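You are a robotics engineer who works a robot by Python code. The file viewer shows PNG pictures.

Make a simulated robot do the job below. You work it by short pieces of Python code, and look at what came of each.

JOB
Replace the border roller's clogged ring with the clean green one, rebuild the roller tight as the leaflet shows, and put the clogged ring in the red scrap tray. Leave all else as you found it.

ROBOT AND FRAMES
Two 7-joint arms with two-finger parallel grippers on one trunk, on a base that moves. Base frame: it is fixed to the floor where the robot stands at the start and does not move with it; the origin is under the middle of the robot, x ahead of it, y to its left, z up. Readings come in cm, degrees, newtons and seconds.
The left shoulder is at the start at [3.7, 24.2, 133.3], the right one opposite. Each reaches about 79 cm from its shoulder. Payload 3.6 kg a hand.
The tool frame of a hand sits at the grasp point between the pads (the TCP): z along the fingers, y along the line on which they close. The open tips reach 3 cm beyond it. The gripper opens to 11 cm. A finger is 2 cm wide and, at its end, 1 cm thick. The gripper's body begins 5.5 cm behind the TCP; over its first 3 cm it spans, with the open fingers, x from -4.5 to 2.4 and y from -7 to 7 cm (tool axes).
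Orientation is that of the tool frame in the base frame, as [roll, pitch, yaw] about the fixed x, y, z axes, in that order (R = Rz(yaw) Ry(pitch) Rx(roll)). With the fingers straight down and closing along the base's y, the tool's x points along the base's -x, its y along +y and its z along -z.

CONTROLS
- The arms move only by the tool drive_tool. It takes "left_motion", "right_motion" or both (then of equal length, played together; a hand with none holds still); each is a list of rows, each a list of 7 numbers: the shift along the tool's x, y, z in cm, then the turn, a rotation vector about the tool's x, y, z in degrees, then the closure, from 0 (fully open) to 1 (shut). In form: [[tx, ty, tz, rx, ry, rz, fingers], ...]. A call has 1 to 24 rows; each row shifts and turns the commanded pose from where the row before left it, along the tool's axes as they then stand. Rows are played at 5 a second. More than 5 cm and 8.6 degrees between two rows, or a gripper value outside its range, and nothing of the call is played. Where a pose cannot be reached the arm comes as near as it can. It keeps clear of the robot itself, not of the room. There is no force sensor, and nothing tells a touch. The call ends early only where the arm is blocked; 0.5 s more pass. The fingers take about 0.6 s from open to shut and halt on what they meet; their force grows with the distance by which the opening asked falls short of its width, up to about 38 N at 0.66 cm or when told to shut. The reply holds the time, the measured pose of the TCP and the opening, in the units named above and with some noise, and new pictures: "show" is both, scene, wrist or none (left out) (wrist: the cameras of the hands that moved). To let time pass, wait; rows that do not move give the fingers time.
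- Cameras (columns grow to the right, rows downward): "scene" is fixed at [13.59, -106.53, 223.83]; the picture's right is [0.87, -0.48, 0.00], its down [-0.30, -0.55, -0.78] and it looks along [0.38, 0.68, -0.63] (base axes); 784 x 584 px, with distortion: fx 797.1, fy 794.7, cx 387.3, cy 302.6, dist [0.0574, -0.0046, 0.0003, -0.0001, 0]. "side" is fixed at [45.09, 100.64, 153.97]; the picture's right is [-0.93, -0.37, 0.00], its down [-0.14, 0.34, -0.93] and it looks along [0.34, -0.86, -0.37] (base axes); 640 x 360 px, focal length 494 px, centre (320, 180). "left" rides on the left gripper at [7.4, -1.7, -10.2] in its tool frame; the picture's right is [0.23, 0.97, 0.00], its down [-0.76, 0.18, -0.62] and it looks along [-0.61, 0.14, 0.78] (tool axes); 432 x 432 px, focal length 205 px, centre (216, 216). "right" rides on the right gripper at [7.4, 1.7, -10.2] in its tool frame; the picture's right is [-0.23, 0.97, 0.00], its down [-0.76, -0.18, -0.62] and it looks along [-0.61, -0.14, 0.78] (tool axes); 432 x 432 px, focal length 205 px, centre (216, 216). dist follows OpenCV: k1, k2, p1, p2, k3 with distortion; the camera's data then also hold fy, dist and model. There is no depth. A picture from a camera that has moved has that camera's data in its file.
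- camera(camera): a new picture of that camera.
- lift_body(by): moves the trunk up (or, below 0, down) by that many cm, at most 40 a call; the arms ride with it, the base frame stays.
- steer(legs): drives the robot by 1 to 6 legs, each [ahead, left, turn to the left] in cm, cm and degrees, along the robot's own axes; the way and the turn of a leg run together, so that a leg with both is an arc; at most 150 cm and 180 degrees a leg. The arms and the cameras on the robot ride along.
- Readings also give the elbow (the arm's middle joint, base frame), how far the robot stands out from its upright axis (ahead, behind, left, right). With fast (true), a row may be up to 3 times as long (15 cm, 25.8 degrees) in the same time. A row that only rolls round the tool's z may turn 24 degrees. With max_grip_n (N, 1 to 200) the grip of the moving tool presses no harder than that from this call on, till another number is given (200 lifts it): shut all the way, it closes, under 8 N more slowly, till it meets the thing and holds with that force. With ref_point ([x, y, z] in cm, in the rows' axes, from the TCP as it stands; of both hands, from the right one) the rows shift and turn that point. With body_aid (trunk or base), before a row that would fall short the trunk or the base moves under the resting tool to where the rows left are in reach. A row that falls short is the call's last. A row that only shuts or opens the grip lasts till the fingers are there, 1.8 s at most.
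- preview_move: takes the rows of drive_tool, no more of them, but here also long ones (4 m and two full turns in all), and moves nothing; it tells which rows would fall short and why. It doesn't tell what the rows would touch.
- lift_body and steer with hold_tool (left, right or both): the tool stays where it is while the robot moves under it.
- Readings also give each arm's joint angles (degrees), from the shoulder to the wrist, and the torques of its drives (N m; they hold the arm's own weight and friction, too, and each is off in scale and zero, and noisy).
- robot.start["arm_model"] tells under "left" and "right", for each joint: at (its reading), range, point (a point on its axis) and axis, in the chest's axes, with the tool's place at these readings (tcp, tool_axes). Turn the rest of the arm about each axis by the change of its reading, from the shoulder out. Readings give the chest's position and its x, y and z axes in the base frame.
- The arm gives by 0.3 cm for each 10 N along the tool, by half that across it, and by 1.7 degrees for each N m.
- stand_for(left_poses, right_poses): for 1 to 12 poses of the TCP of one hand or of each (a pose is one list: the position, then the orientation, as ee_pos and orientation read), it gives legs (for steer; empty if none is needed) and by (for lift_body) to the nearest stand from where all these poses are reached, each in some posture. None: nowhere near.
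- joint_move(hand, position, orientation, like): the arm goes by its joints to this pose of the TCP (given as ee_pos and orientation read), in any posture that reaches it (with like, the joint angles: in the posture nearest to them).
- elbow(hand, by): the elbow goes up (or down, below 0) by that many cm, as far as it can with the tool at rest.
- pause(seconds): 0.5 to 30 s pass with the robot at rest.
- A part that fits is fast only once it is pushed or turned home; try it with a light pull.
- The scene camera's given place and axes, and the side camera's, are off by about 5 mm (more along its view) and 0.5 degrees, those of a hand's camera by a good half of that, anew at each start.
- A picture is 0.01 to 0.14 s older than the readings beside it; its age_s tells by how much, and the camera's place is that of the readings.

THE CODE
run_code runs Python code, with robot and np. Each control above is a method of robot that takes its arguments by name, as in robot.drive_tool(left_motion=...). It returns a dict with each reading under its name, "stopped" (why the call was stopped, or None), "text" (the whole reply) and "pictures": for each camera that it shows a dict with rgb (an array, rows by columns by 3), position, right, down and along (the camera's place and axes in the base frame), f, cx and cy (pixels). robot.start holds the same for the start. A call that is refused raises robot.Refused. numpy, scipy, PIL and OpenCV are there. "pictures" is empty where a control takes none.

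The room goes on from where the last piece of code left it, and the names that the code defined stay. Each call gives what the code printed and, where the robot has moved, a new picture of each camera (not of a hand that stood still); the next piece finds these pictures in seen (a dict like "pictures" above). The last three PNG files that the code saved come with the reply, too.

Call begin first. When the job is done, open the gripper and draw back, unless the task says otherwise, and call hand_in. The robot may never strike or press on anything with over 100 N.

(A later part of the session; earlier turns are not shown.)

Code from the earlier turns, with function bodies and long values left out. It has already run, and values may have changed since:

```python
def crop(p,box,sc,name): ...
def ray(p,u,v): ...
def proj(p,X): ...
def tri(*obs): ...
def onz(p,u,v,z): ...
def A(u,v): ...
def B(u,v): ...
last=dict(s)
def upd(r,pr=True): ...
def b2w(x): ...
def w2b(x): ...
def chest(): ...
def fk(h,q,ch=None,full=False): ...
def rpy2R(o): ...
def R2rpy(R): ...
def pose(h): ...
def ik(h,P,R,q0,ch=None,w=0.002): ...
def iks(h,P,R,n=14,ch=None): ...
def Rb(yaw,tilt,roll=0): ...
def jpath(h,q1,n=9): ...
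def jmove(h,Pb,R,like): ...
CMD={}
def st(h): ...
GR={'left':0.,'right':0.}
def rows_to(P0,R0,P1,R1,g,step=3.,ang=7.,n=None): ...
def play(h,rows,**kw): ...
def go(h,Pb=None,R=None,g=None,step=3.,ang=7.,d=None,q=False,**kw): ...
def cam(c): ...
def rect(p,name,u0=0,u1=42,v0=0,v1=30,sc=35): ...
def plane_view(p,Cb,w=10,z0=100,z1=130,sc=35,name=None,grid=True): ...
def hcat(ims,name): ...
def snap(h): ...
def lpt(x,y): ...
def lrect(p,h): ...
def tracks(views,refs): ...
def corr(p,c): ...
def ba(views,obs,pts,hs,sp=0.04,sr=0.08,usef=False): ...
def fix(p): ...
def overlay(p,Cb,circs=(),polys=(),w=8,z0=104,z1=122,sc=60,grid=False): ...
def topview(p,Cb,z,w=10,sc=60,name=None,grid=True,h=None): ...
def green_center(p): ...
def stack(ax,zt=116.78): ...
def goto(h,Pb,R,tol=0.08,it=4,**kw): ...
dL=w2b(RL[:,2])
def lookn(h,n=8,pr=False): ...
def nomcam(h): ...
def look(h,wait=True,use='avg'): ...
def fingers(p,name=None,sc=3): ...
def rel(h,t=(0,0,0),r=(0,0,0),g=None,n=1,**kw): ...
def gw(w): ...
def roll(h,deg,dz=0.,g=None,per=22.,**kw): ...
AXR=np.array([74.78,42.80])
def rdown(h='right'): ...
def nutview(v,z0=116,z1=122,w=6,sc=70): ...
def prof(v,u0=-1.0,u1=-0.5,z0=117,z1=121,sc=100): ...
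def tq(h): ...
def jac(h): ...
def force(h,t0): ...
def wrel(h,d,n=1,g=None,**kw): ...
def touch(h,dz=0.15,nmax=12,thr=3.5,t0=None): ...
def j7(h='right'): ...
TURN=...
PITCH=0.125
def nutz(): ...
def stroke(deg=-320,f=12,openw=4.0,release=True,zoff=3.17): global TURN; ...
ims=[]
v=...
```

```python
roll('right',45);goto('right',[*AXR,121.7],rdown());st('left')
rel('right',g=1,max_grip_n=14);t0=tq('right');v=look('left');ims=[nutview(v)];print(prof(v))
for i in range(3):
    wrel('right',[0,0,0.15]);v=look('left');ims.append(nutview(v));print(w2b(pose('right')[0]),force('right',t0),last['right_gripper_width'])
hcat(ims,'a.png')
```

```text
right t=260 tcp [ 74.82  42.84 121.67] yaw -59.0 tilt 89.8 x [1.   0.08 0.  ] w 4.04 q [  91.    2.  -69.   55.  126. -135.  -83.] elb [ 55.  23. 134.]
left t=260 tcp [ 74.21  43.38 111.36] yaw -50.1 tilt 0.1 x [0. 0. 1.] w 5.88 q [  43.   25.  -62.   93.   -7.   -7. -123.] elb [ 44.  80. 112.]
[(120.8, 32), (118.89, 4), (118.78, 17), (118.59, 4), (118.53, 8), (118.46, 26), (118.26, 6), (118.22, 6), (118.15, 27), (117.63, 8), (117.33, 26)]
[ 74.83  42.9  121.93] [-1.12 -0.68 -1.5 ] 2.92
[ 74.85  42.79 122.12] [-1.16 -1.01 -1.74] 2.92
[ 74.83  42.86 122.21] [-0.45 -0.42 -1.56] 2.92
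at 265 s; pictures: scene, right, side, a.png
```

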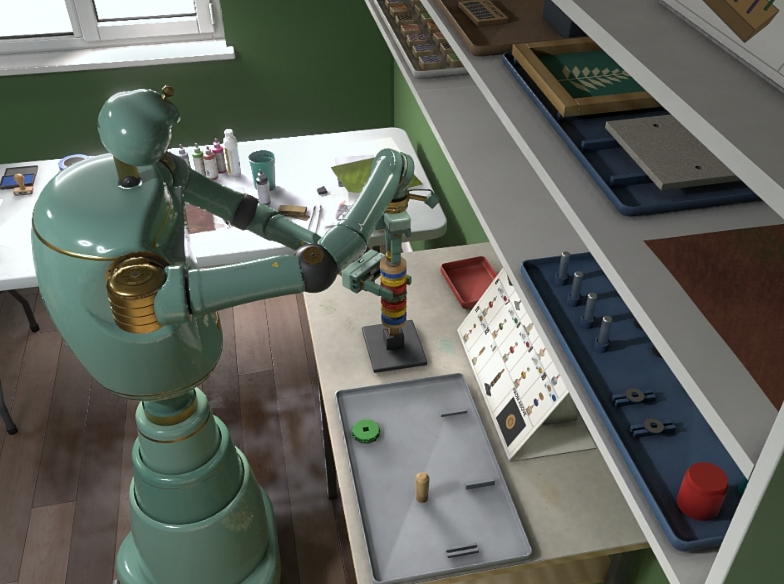

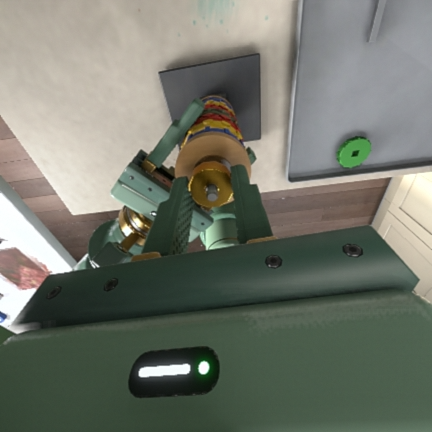

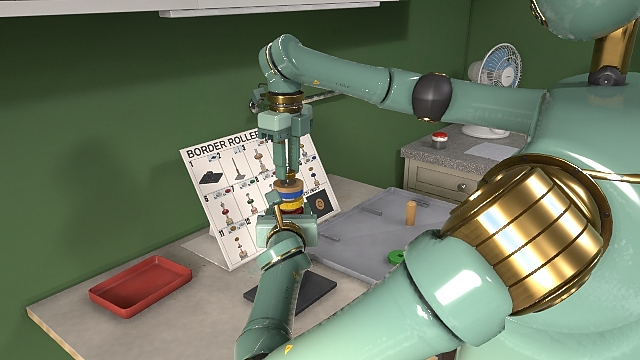

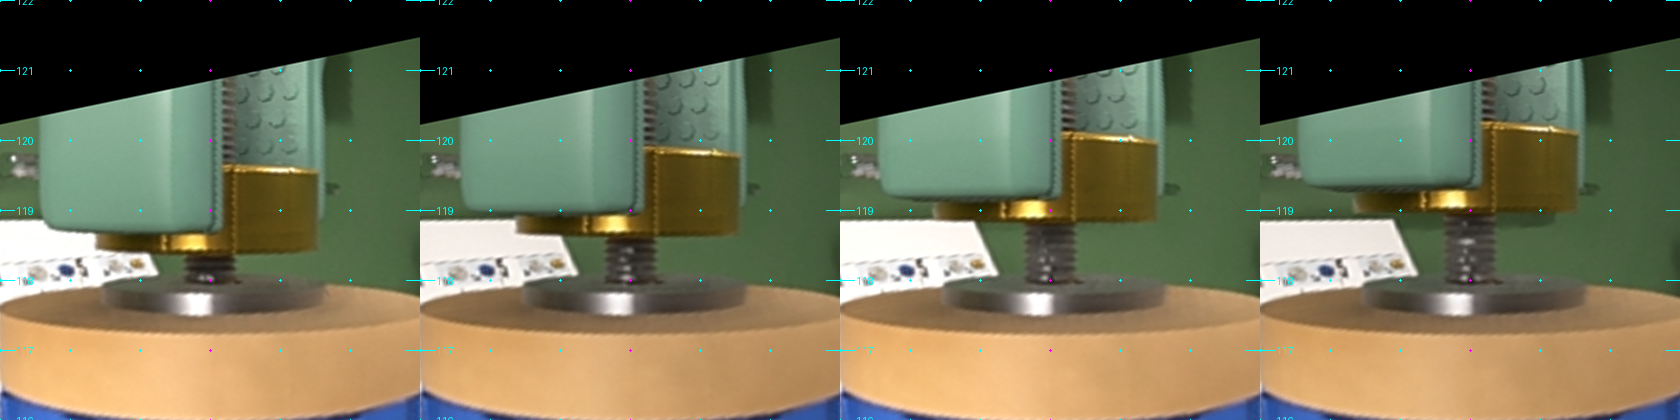

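```python
for i in range(4):
    wrel('right',[0,0,0.9],3);print(w2b(pose('right')[0]),force('right',t0),last['right_gripper_width'])
Hn=look('right');v=look('left');hcat([nutview(v),topview(Hn,w2b(Hn['P'])[:2],w2b(Hn['P'])[2]-2.05,6,70)],'a.png')
```

```text
[ 74.84  42.82 123.23] [-1.1 -1.  -1.7] 2.92
[ 74.75  42.87 124.04] [-1.38 -0.88 -2.37] 2.92
[ 74.85  43.02 125.07] [-1.27 -1.66 -1.53] 2.92
[ 74.87  42.91 125.78] [-0.91 -1.21 -2.24] 2.92
at 270 s; pictures: scene, right, side, a.png
```

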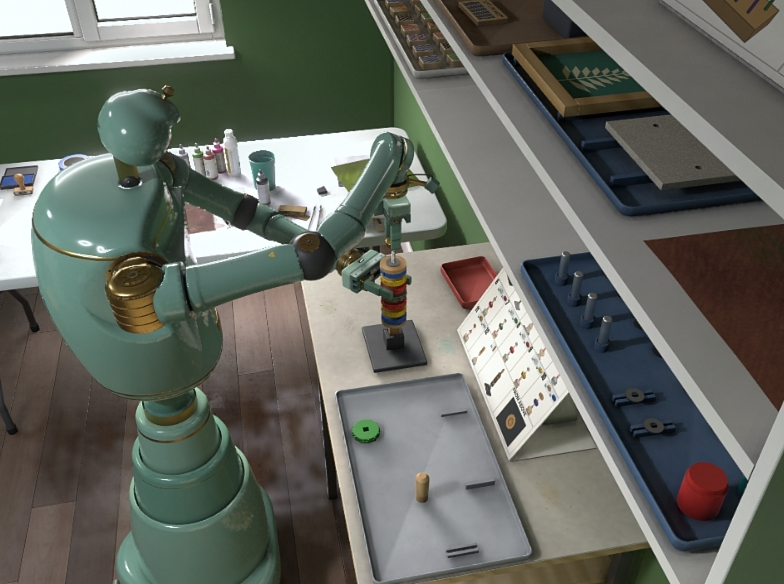

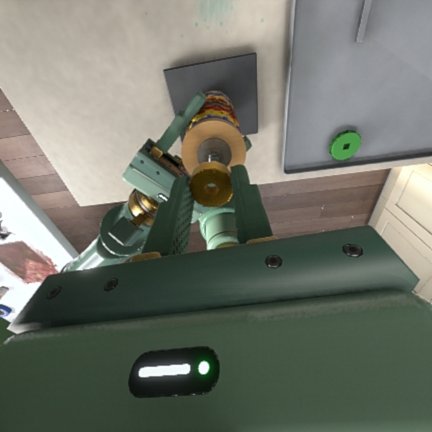

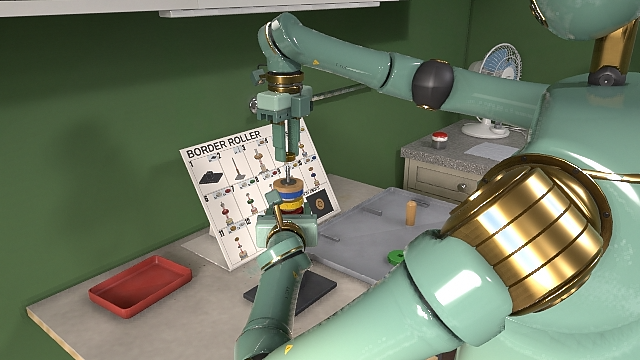

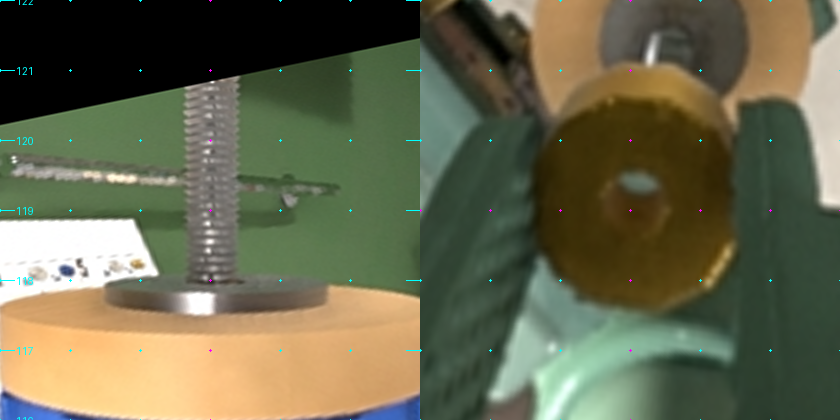

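```python
go('right',[74,24,126],Rb(0,90),q=True)
go('right',[74,8,106],Rb(0,90),q=True)
goto('right',[74,8,96.8],Rb(0,90),step=2)
wrel('right',[0,0,-0.5],2);ok=touch('right',0.12,10,3.)
print(ok)
```

```text
right t=277 tcp [73.99  8.05 96.78] yaw -45.1 tilt 89.9 x [ 1. -0.  0.] w 2.92 q [  55.   38.  -51.   61.   91. -105. -133.] elb [ 45.   4. 119.]
0 [73.79  8.03 96.17] [-0.7  -0.04  0.9 ]
1 [73.86  8.04 96.2 ] [-1.53  0.03  1.33]
2 [73.85  8.07 96.  ] [-0.33  0.15  0.12]
3 [73.9   8.05 95.85] [ 0.18 -0.14  1.04]
4 [73.79  8.1  95.66] [-0.22  0.02  0.07]
5 [73.81  8.09 95.61] [ 1.89 -0.37 -2.22]
6 [73.81  8.08 95.61] [-1.06 -1.11 -3.93]
True
at 281 s; pictures: scene, right, side
```

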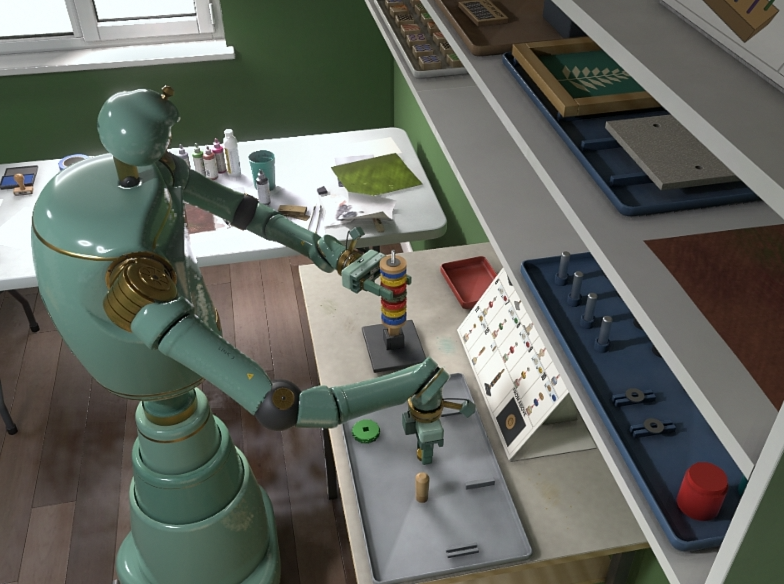

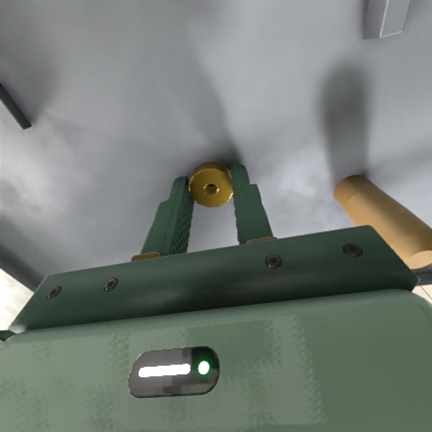

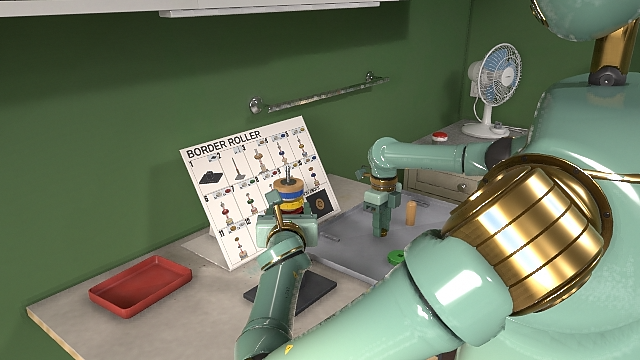

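```python
NUT=w2b(pose('right')[0]);FLOOR=92.47
wrel('right',[0,0,0.1]);rel('right',g=gw(3.4));rel('right',g=gw(5))
wrel('right',[0,0,10],4)
go('right',[68,20,114],Rb(20,45),q=True,g=0)
goto('right',[66.5,34.5,116],Rb(42,0))
O1=look('right');O1L=look('left')
hcat([overlay(O1,AXR,stack(AXR),w=12,z0=104,z1=126,sc=45,grid=True),overlay(O1L,(w2b(O1L['P'])+0.8*dL)[:2],[],w=12,z0=104,z1=126,sc=45,grid=True)],'a.png')
```

```text
right t=288 tcp [ 66.53  34.41 115.97] yaw 42.3 tilt 0.0 x [0. 0. 1.] w 11.0 q [  18.   42.  -36.  124.   23.  -19. -150.] elb [ 32.   2. 111.]
at 289 s; pictures: scene, right, side, a.png
```

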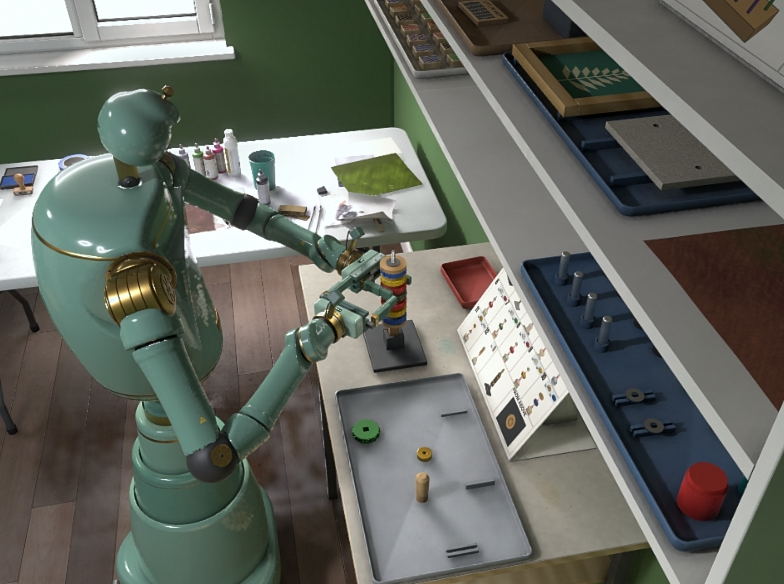

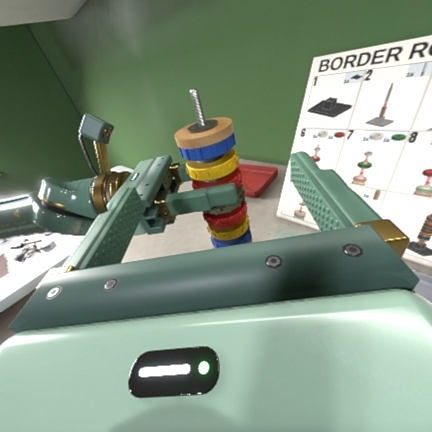

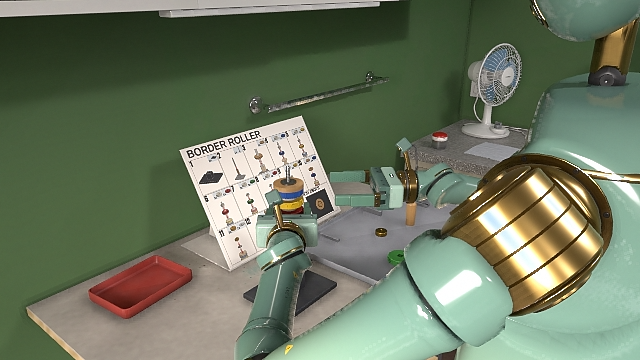

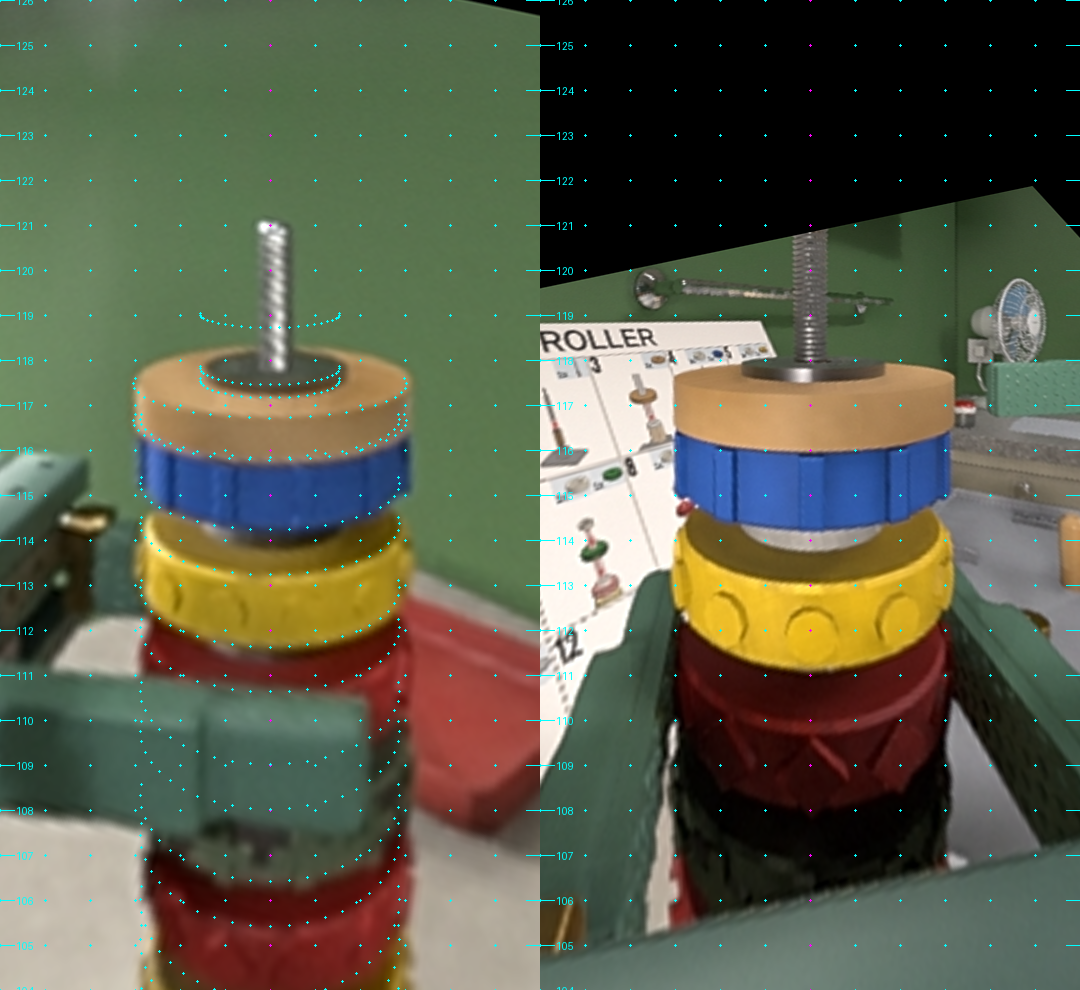

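```python
rel('left',g=gw(6.6));v=look('left');st('left');tL0=tq('left');print(tL0)
rel('left',g=1,max_grip_n=6);rel('left',g=1,max_grip_n=25);v2=look('left');st('left');print(force('left',tL0))
LREF=v2;PL0=w2b(v2['P']);print(PL0)
def oview(z0=100,z1=126,w=10,sc=35,ax=None):
    o=look('right',False);return overlay(o,AXR if ax is None else ax,[],w=w,z0=z0,z1=z1,sc=sc,grid=True)
ims=[oview()]
for d in (0.3,0.5,1.0):
    wrel('left',[0,0,d],max(2,int(d/0.15)));print(w2b(pose('left')[0]),force('left',tL0));ims.append(oview())
hcat(ims,'a.png');hcat([nutview(x,108,122,8,55) for x in(v,v2,look('left'))],'b.png')
```

```text
left t=291 tcp [ 74.18  43.35 111.42] yaw -50.1 tilt 0.1 x [0.01 0.   1.  ] w 6.56 q [  43.   25.  -62.   93.   -7.   -7. -123.] elb [ 44.  80. 112.]
[16.78  0.17  3.97  4.45 -0.07  0.18 -0.02]
left t=293 tcp [ 74.18  43.36 111.39] yaw -50.2 tilt 0.1 x [0.01 0.   1.  ] w 5.88 q [  43.   25.  -62.   93.   -7.   -7. -123.] elb [ 44.  80. 112.]
[0.06 0.15 1.35]
[ 74.22  43.37 111.43]
[ 74.3   43.17 111.77] [-0.37  0.19  1.79]
[ 74.35  43.27 112.28] [ 1.84 -1.67  1.66]
[ 74.28  43.33 113.28] [-0.22  1.17  1.69]
at 297 s; pictures: scene, right, left, side, a.png, b.png
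```

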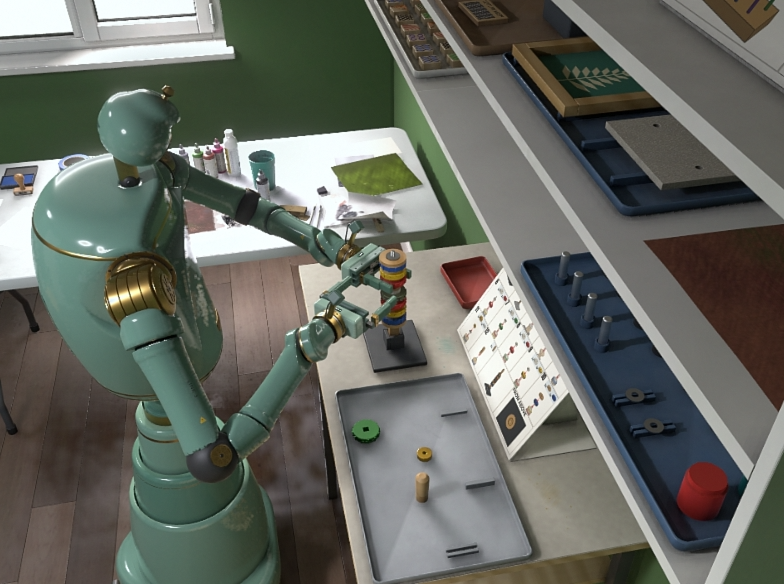

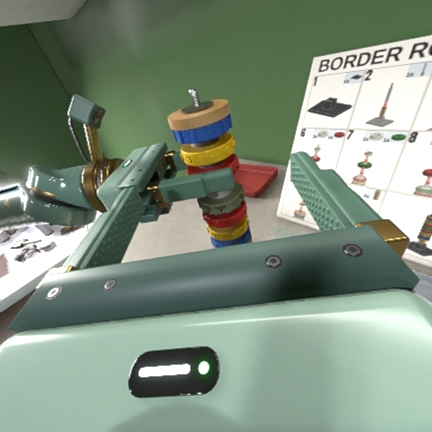

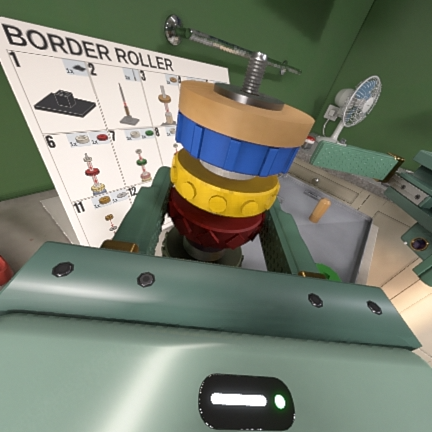

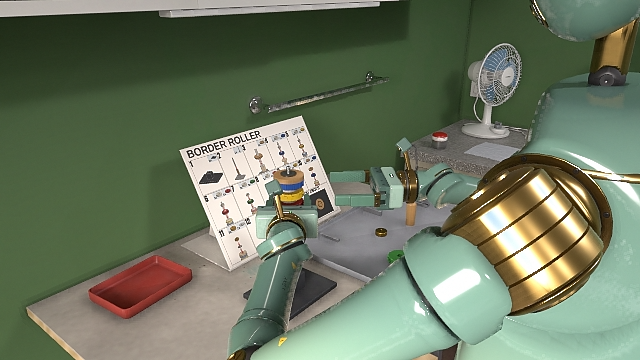

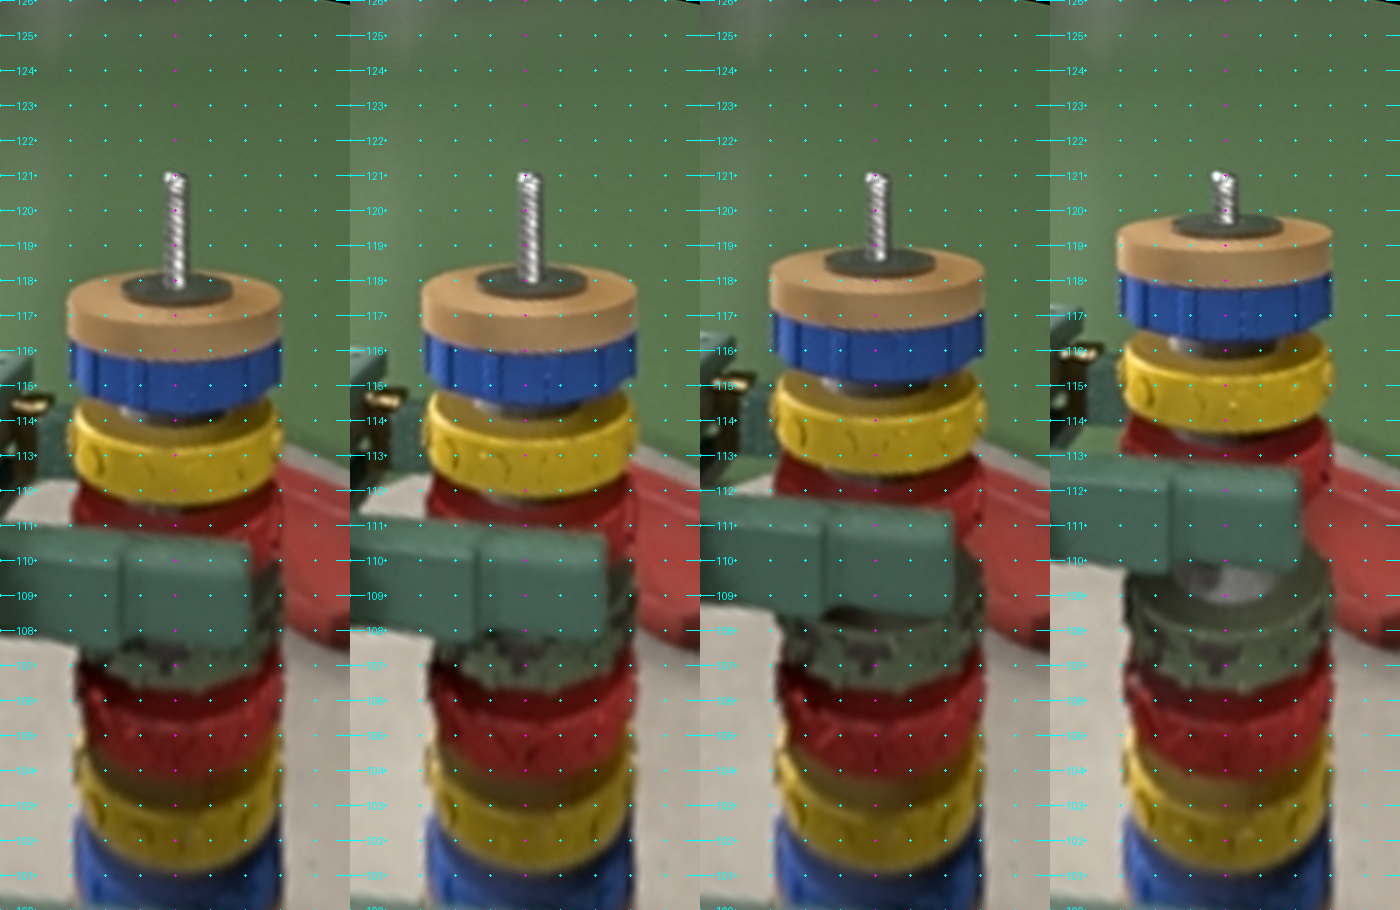

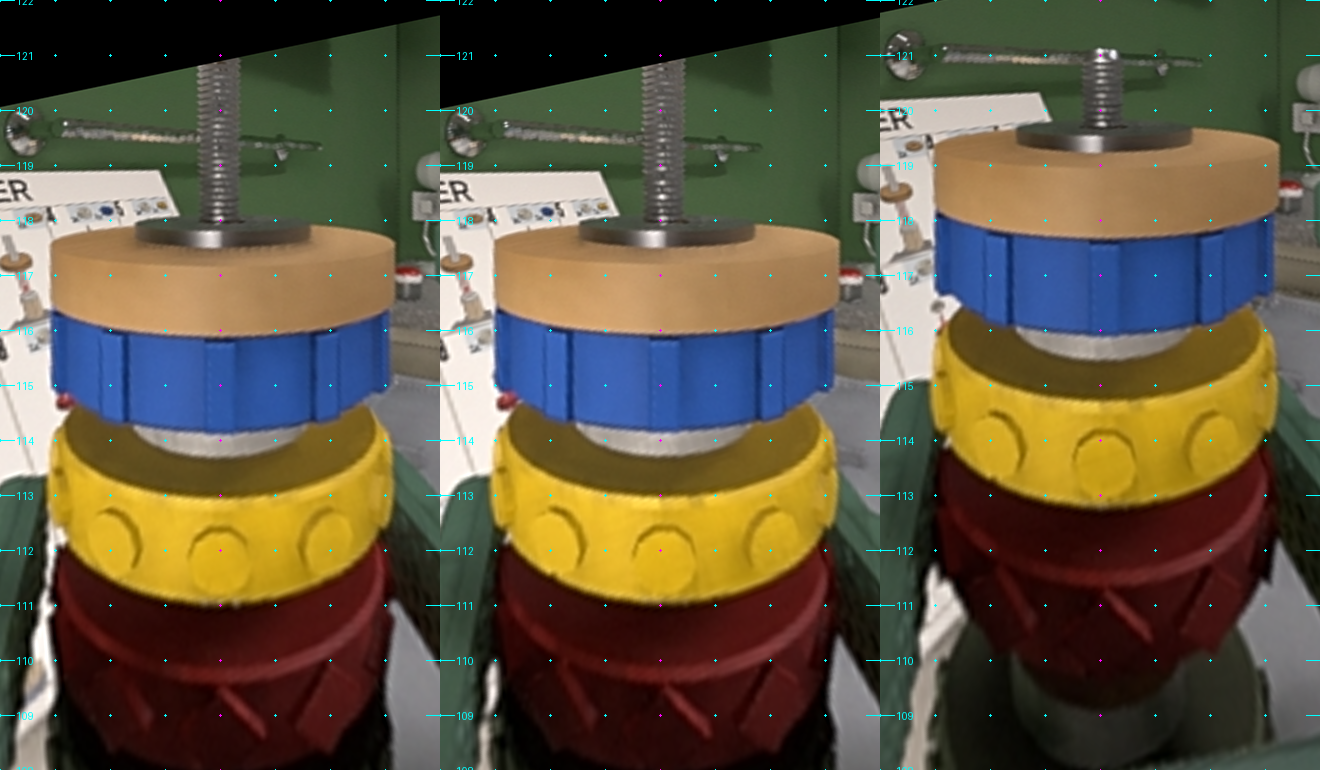

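```python
def vstep(h,xy,dz,gain=0.4,per=0.2):
    p=w2b(pose(h)[0]);e=np.clip((np.array(xy)-p[:2])*gain,-.08,.08)
    return wrel(h,[e[0],e[1],dz],max(1,int(abs(dz)/per)))
XYL=np.array([74.25,43.33]);ims=[];LOG=[]
for i in range(6):
    vstep('left',XYL,0.8);print(w2b(pose('left')[0]),force('left',tL0),w2b(pose('left')[1][:,0]))
    if i%2 or i==0: ims.append(oview())
hcat(ims,'a.png');v=look('left');z=w2b(v['P'])[2];nutview(v,z-5,z+11,8,55).save('b.png')
```

```text
[ 74.47  43.44 114.02] [ 1.38 -0.6   1.9 ] [0. 0. 1.]
[ 74.21  43.42 114.98] [0.68 0.73 2.08] [0. 0. 1.]
[ 74.49  43.23 115.58] [ 2.75 -1.45  2.11] [0.01 0.   1.  ]
[ 74.3   43.32 116.58] [1.   0.79 2.21] [0.01 0.   1.  ]
[ 74.22  43.21 117.3 ] [ 2.68 -1.21  2.13] [0.01 0.   1.  ]
[ 74.38  43.33 118.11] [1.81 0.4  2.43] [0.01 0.   1.  ]
at 304 s; pictures: scene, left, side, a.png, b.png
```

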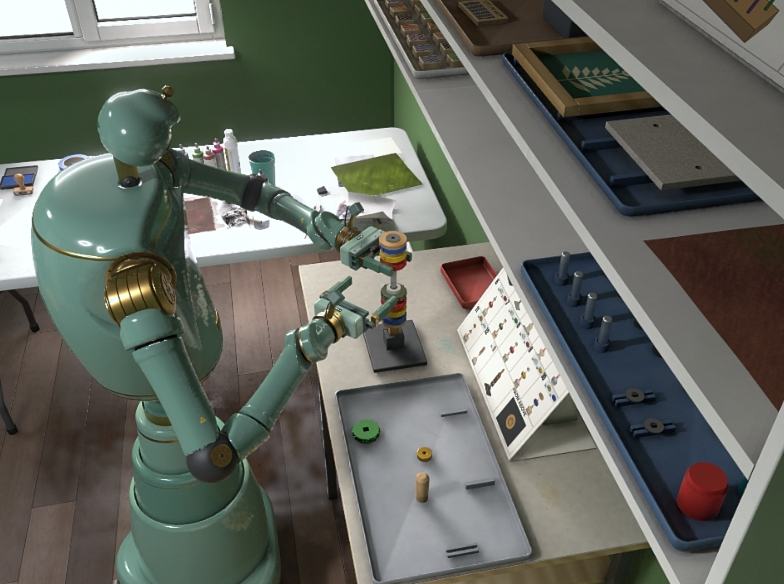

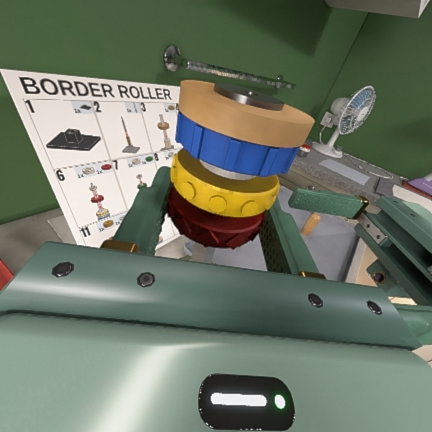

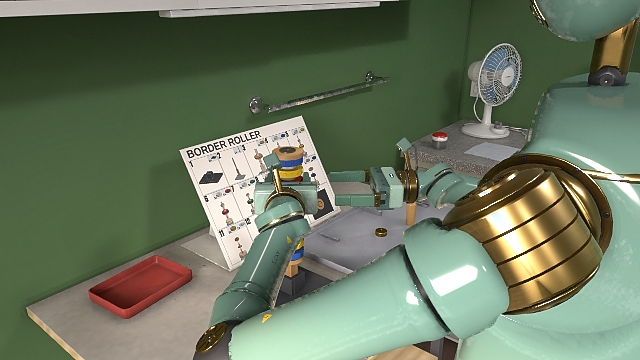

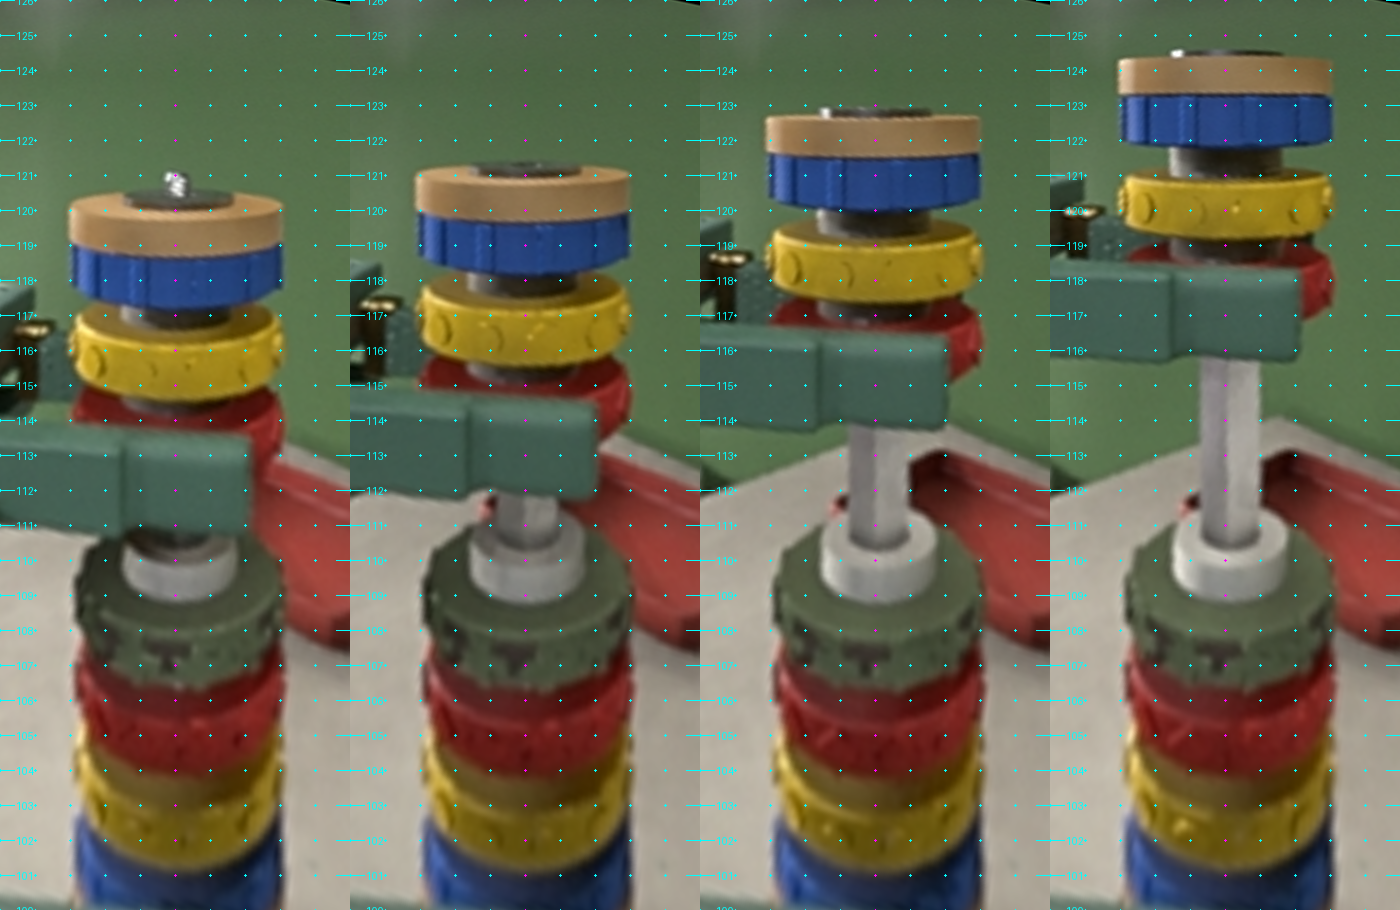

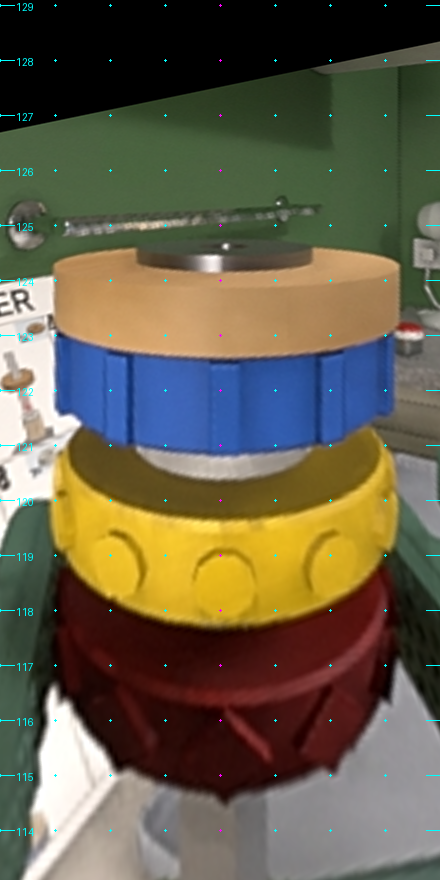

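```python
ims=[];LV_=[]
for i in range(7):
    vstep('left',XYL+[.03,0],0.8);print(w2b(pose('left')[0]),force('left',tL0))
    if i%2==0: ims.append(oview());LV_.append(look('left'))
hcat(ims,'a.png');hcat([nutview(v,w2b(v['P'])[2]-8,w2b(v['P'])[2]+9,7,55) for v in LV_],'b.png')
```

```text
[ 74.29  43.33 118.81] [1.43 0.97 2.58]
[ 74.19  43.25 119.83] [2.25 0.56 2.76]
[ 74.13  43.46 120.54] [2.35 0.28 2.72]
[ 74.39  43.27 121.38] [ 5.09 -2.19  2.46]
[ 74.16  43.32 122.04] [2.94 0.21 2.83]
[ 74.25  43.34 122.71] [ 5.81 -2.97  2.96]
[ 74.34  43.35 123.73] [ 3.2  -0.18  3.15]
at 314 s; pictures: scene, left, side, a.png, b.png
```

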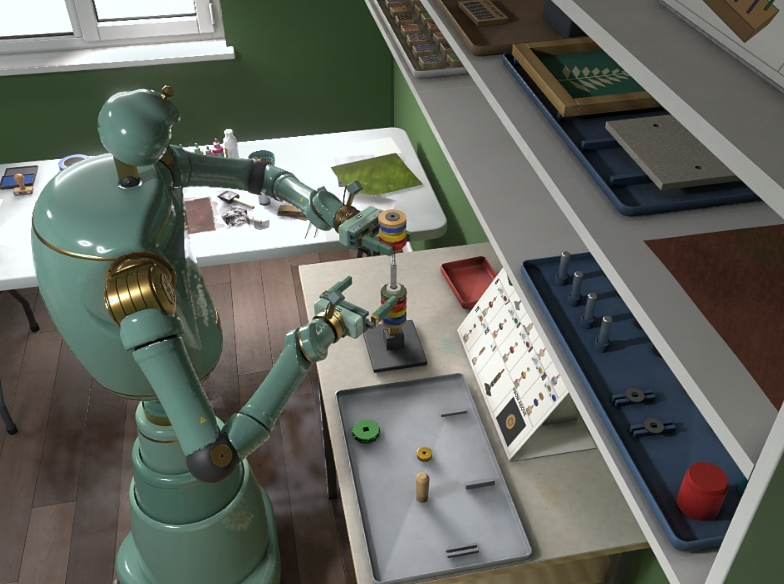

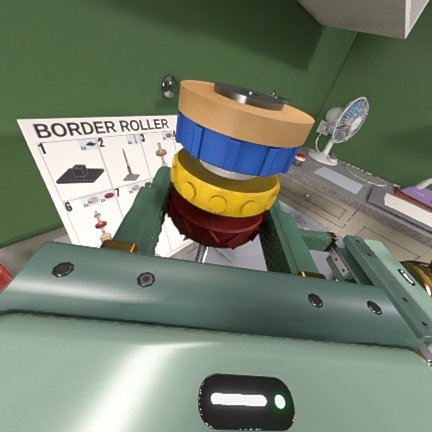

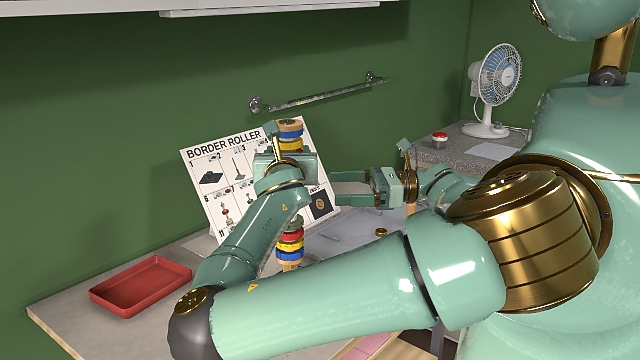

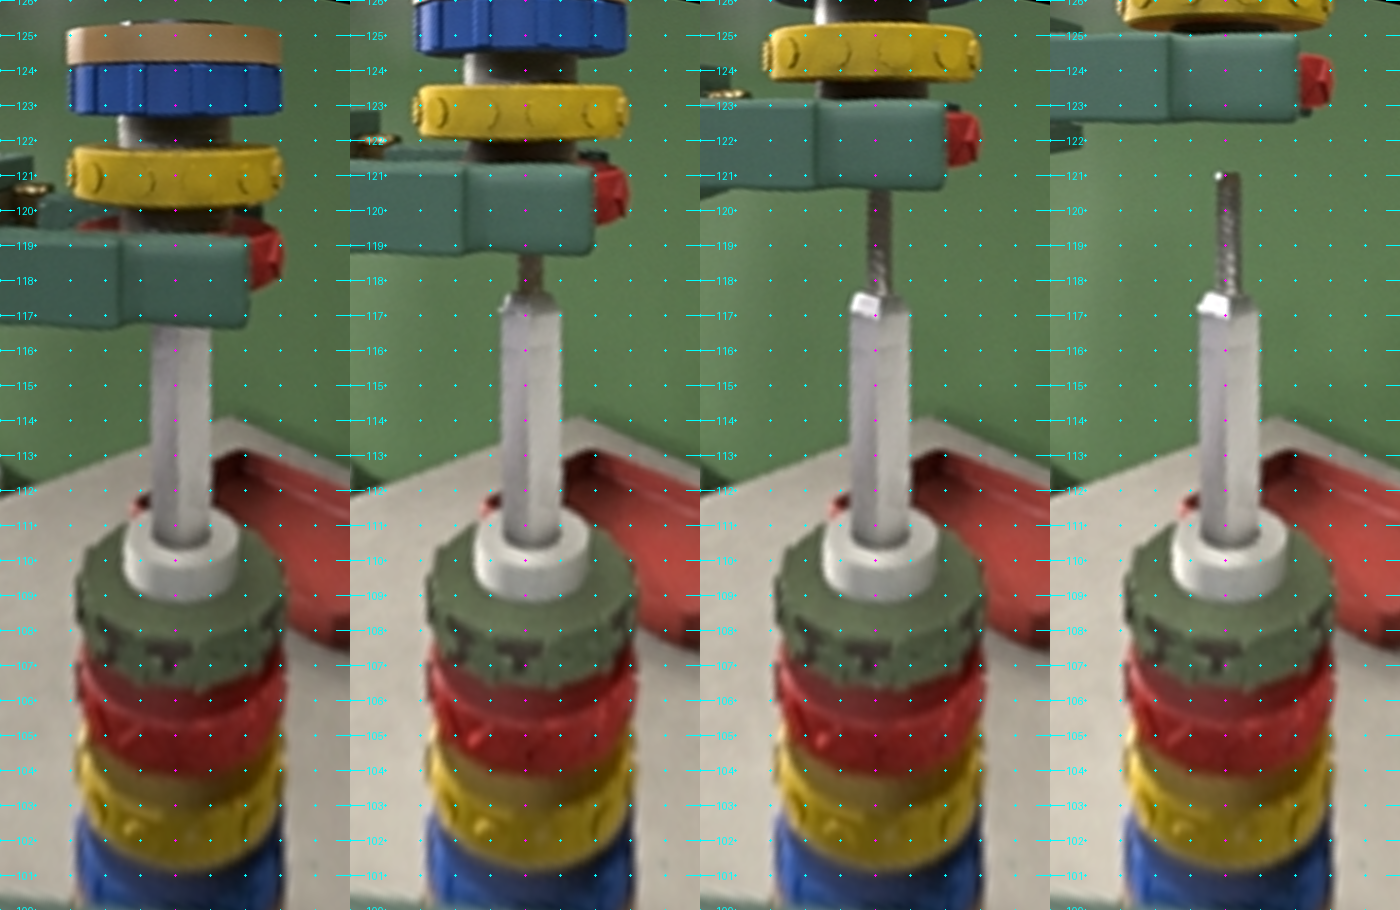

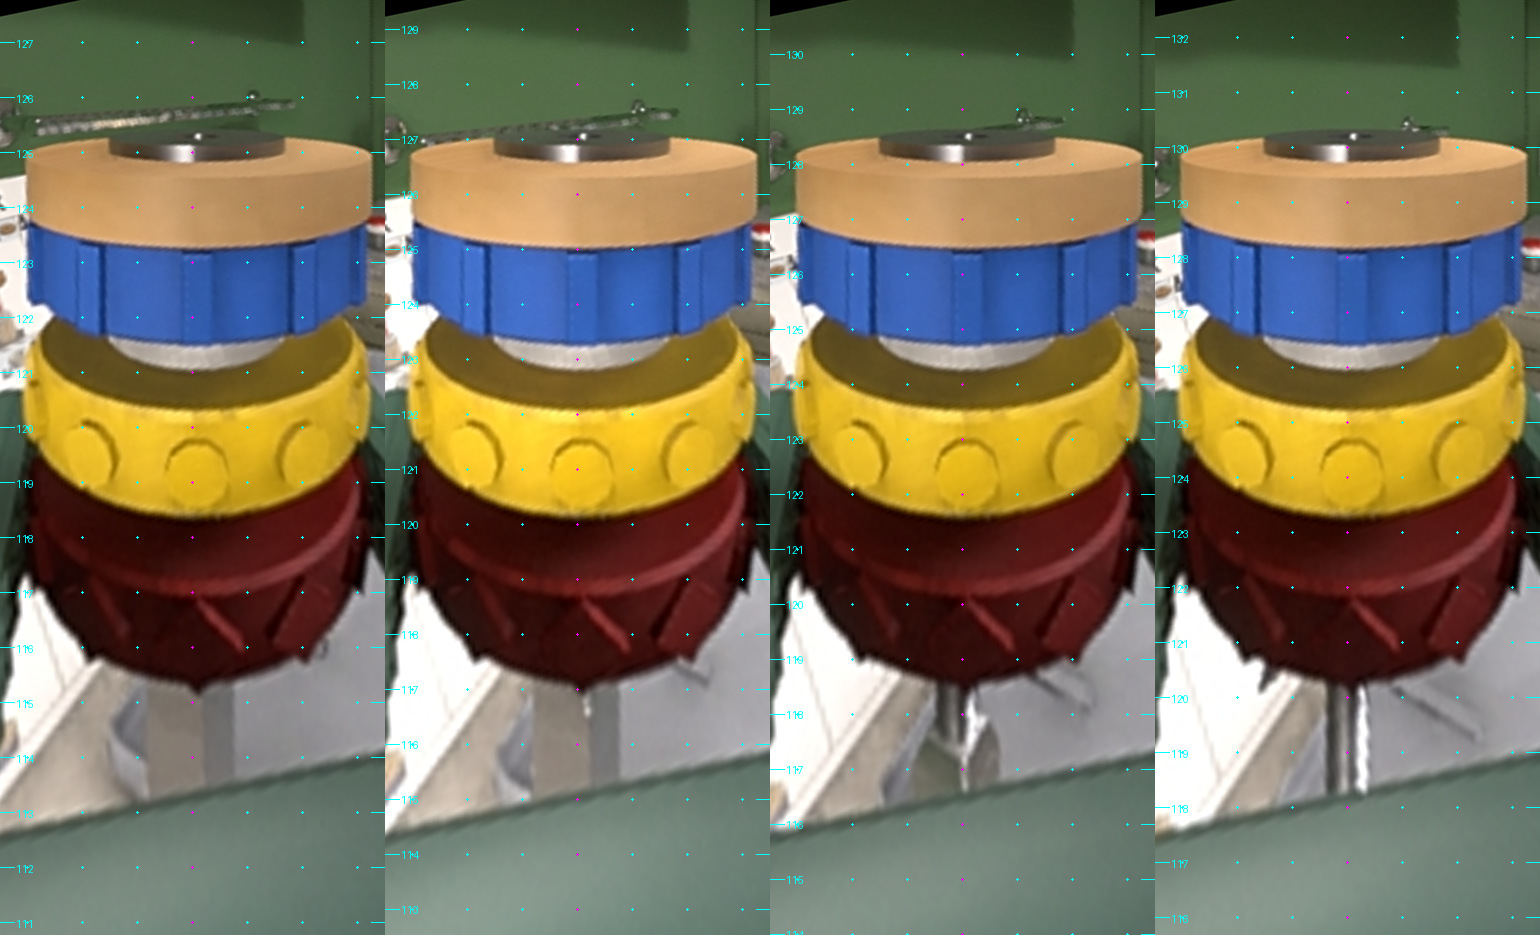

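```python
LTOP=look('left');print(w2b(LTOP['P']))
def smooth(h,d,vmax=0.8):
    d=np.array(d,float);L=np.linalg.norm(d);n=int(np.ceil(L/vmax*1.57))+2
    w=np.sin(np.pi*(np.arange(n)+.5)/n);w/=w.sum();dt=pose(h)[1].T@b2w(d);CMD.pop(h,None)
    rows=[[float(x) for x in dt*a]+[0,0,0,GR[h]] for a in w]
    assert n<=24,n
    return play(h,rows)
smooth('left',[0.7,16.5,0],1.25);st('left')
smooth('left',[0,0,-9],0.9);st('left')
v=look('left');hcat([nutview(x,w2b(x['P'])[2]-5,w2b(x['P'])[2]+9,7,55) for x in (LTOP,v)],'b.png')
go('right',[62,38,117],Rb(10,25),q=True)
goto('right',[68,42.7,122],Rb(0,35));S1=look('right')
hcat([topview(S1,AXR,z,8,70) for z in (110.9,117.1)],'a.png')
```

```text
[ 74.22  43.37 123.68]
left t=319 tcp [ 75.07  59.86 123.76] yaw -50.1 tilt 0.2 x [0.01 0.   1.  ] w 5.88 q [  65.   56.  -72.  107.    7.    3. -114.] elb [ 41.  94. 125.]
left t=323 tcp [ 75.03  59.89 114.76] yaw -50.1 tilt 0.2 x [0.01 0.   1.  ] w 5.88 q [  48.   50.  -63.   99.    6.   10. -129.] elb [ 40.  92. 119.]
right t=327 tcp [ 68.13  42.69 121.96] yaw 0.2 tilt 35.1 x [ 0.58 -0.    0.82] w 11.0 q [  39.   -8.  -40.  118.   33. -137.  -97.] elb [ 44.  27. 110.]
at 328 s; pictures: scene, right, left, side, b.png, a.png
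```

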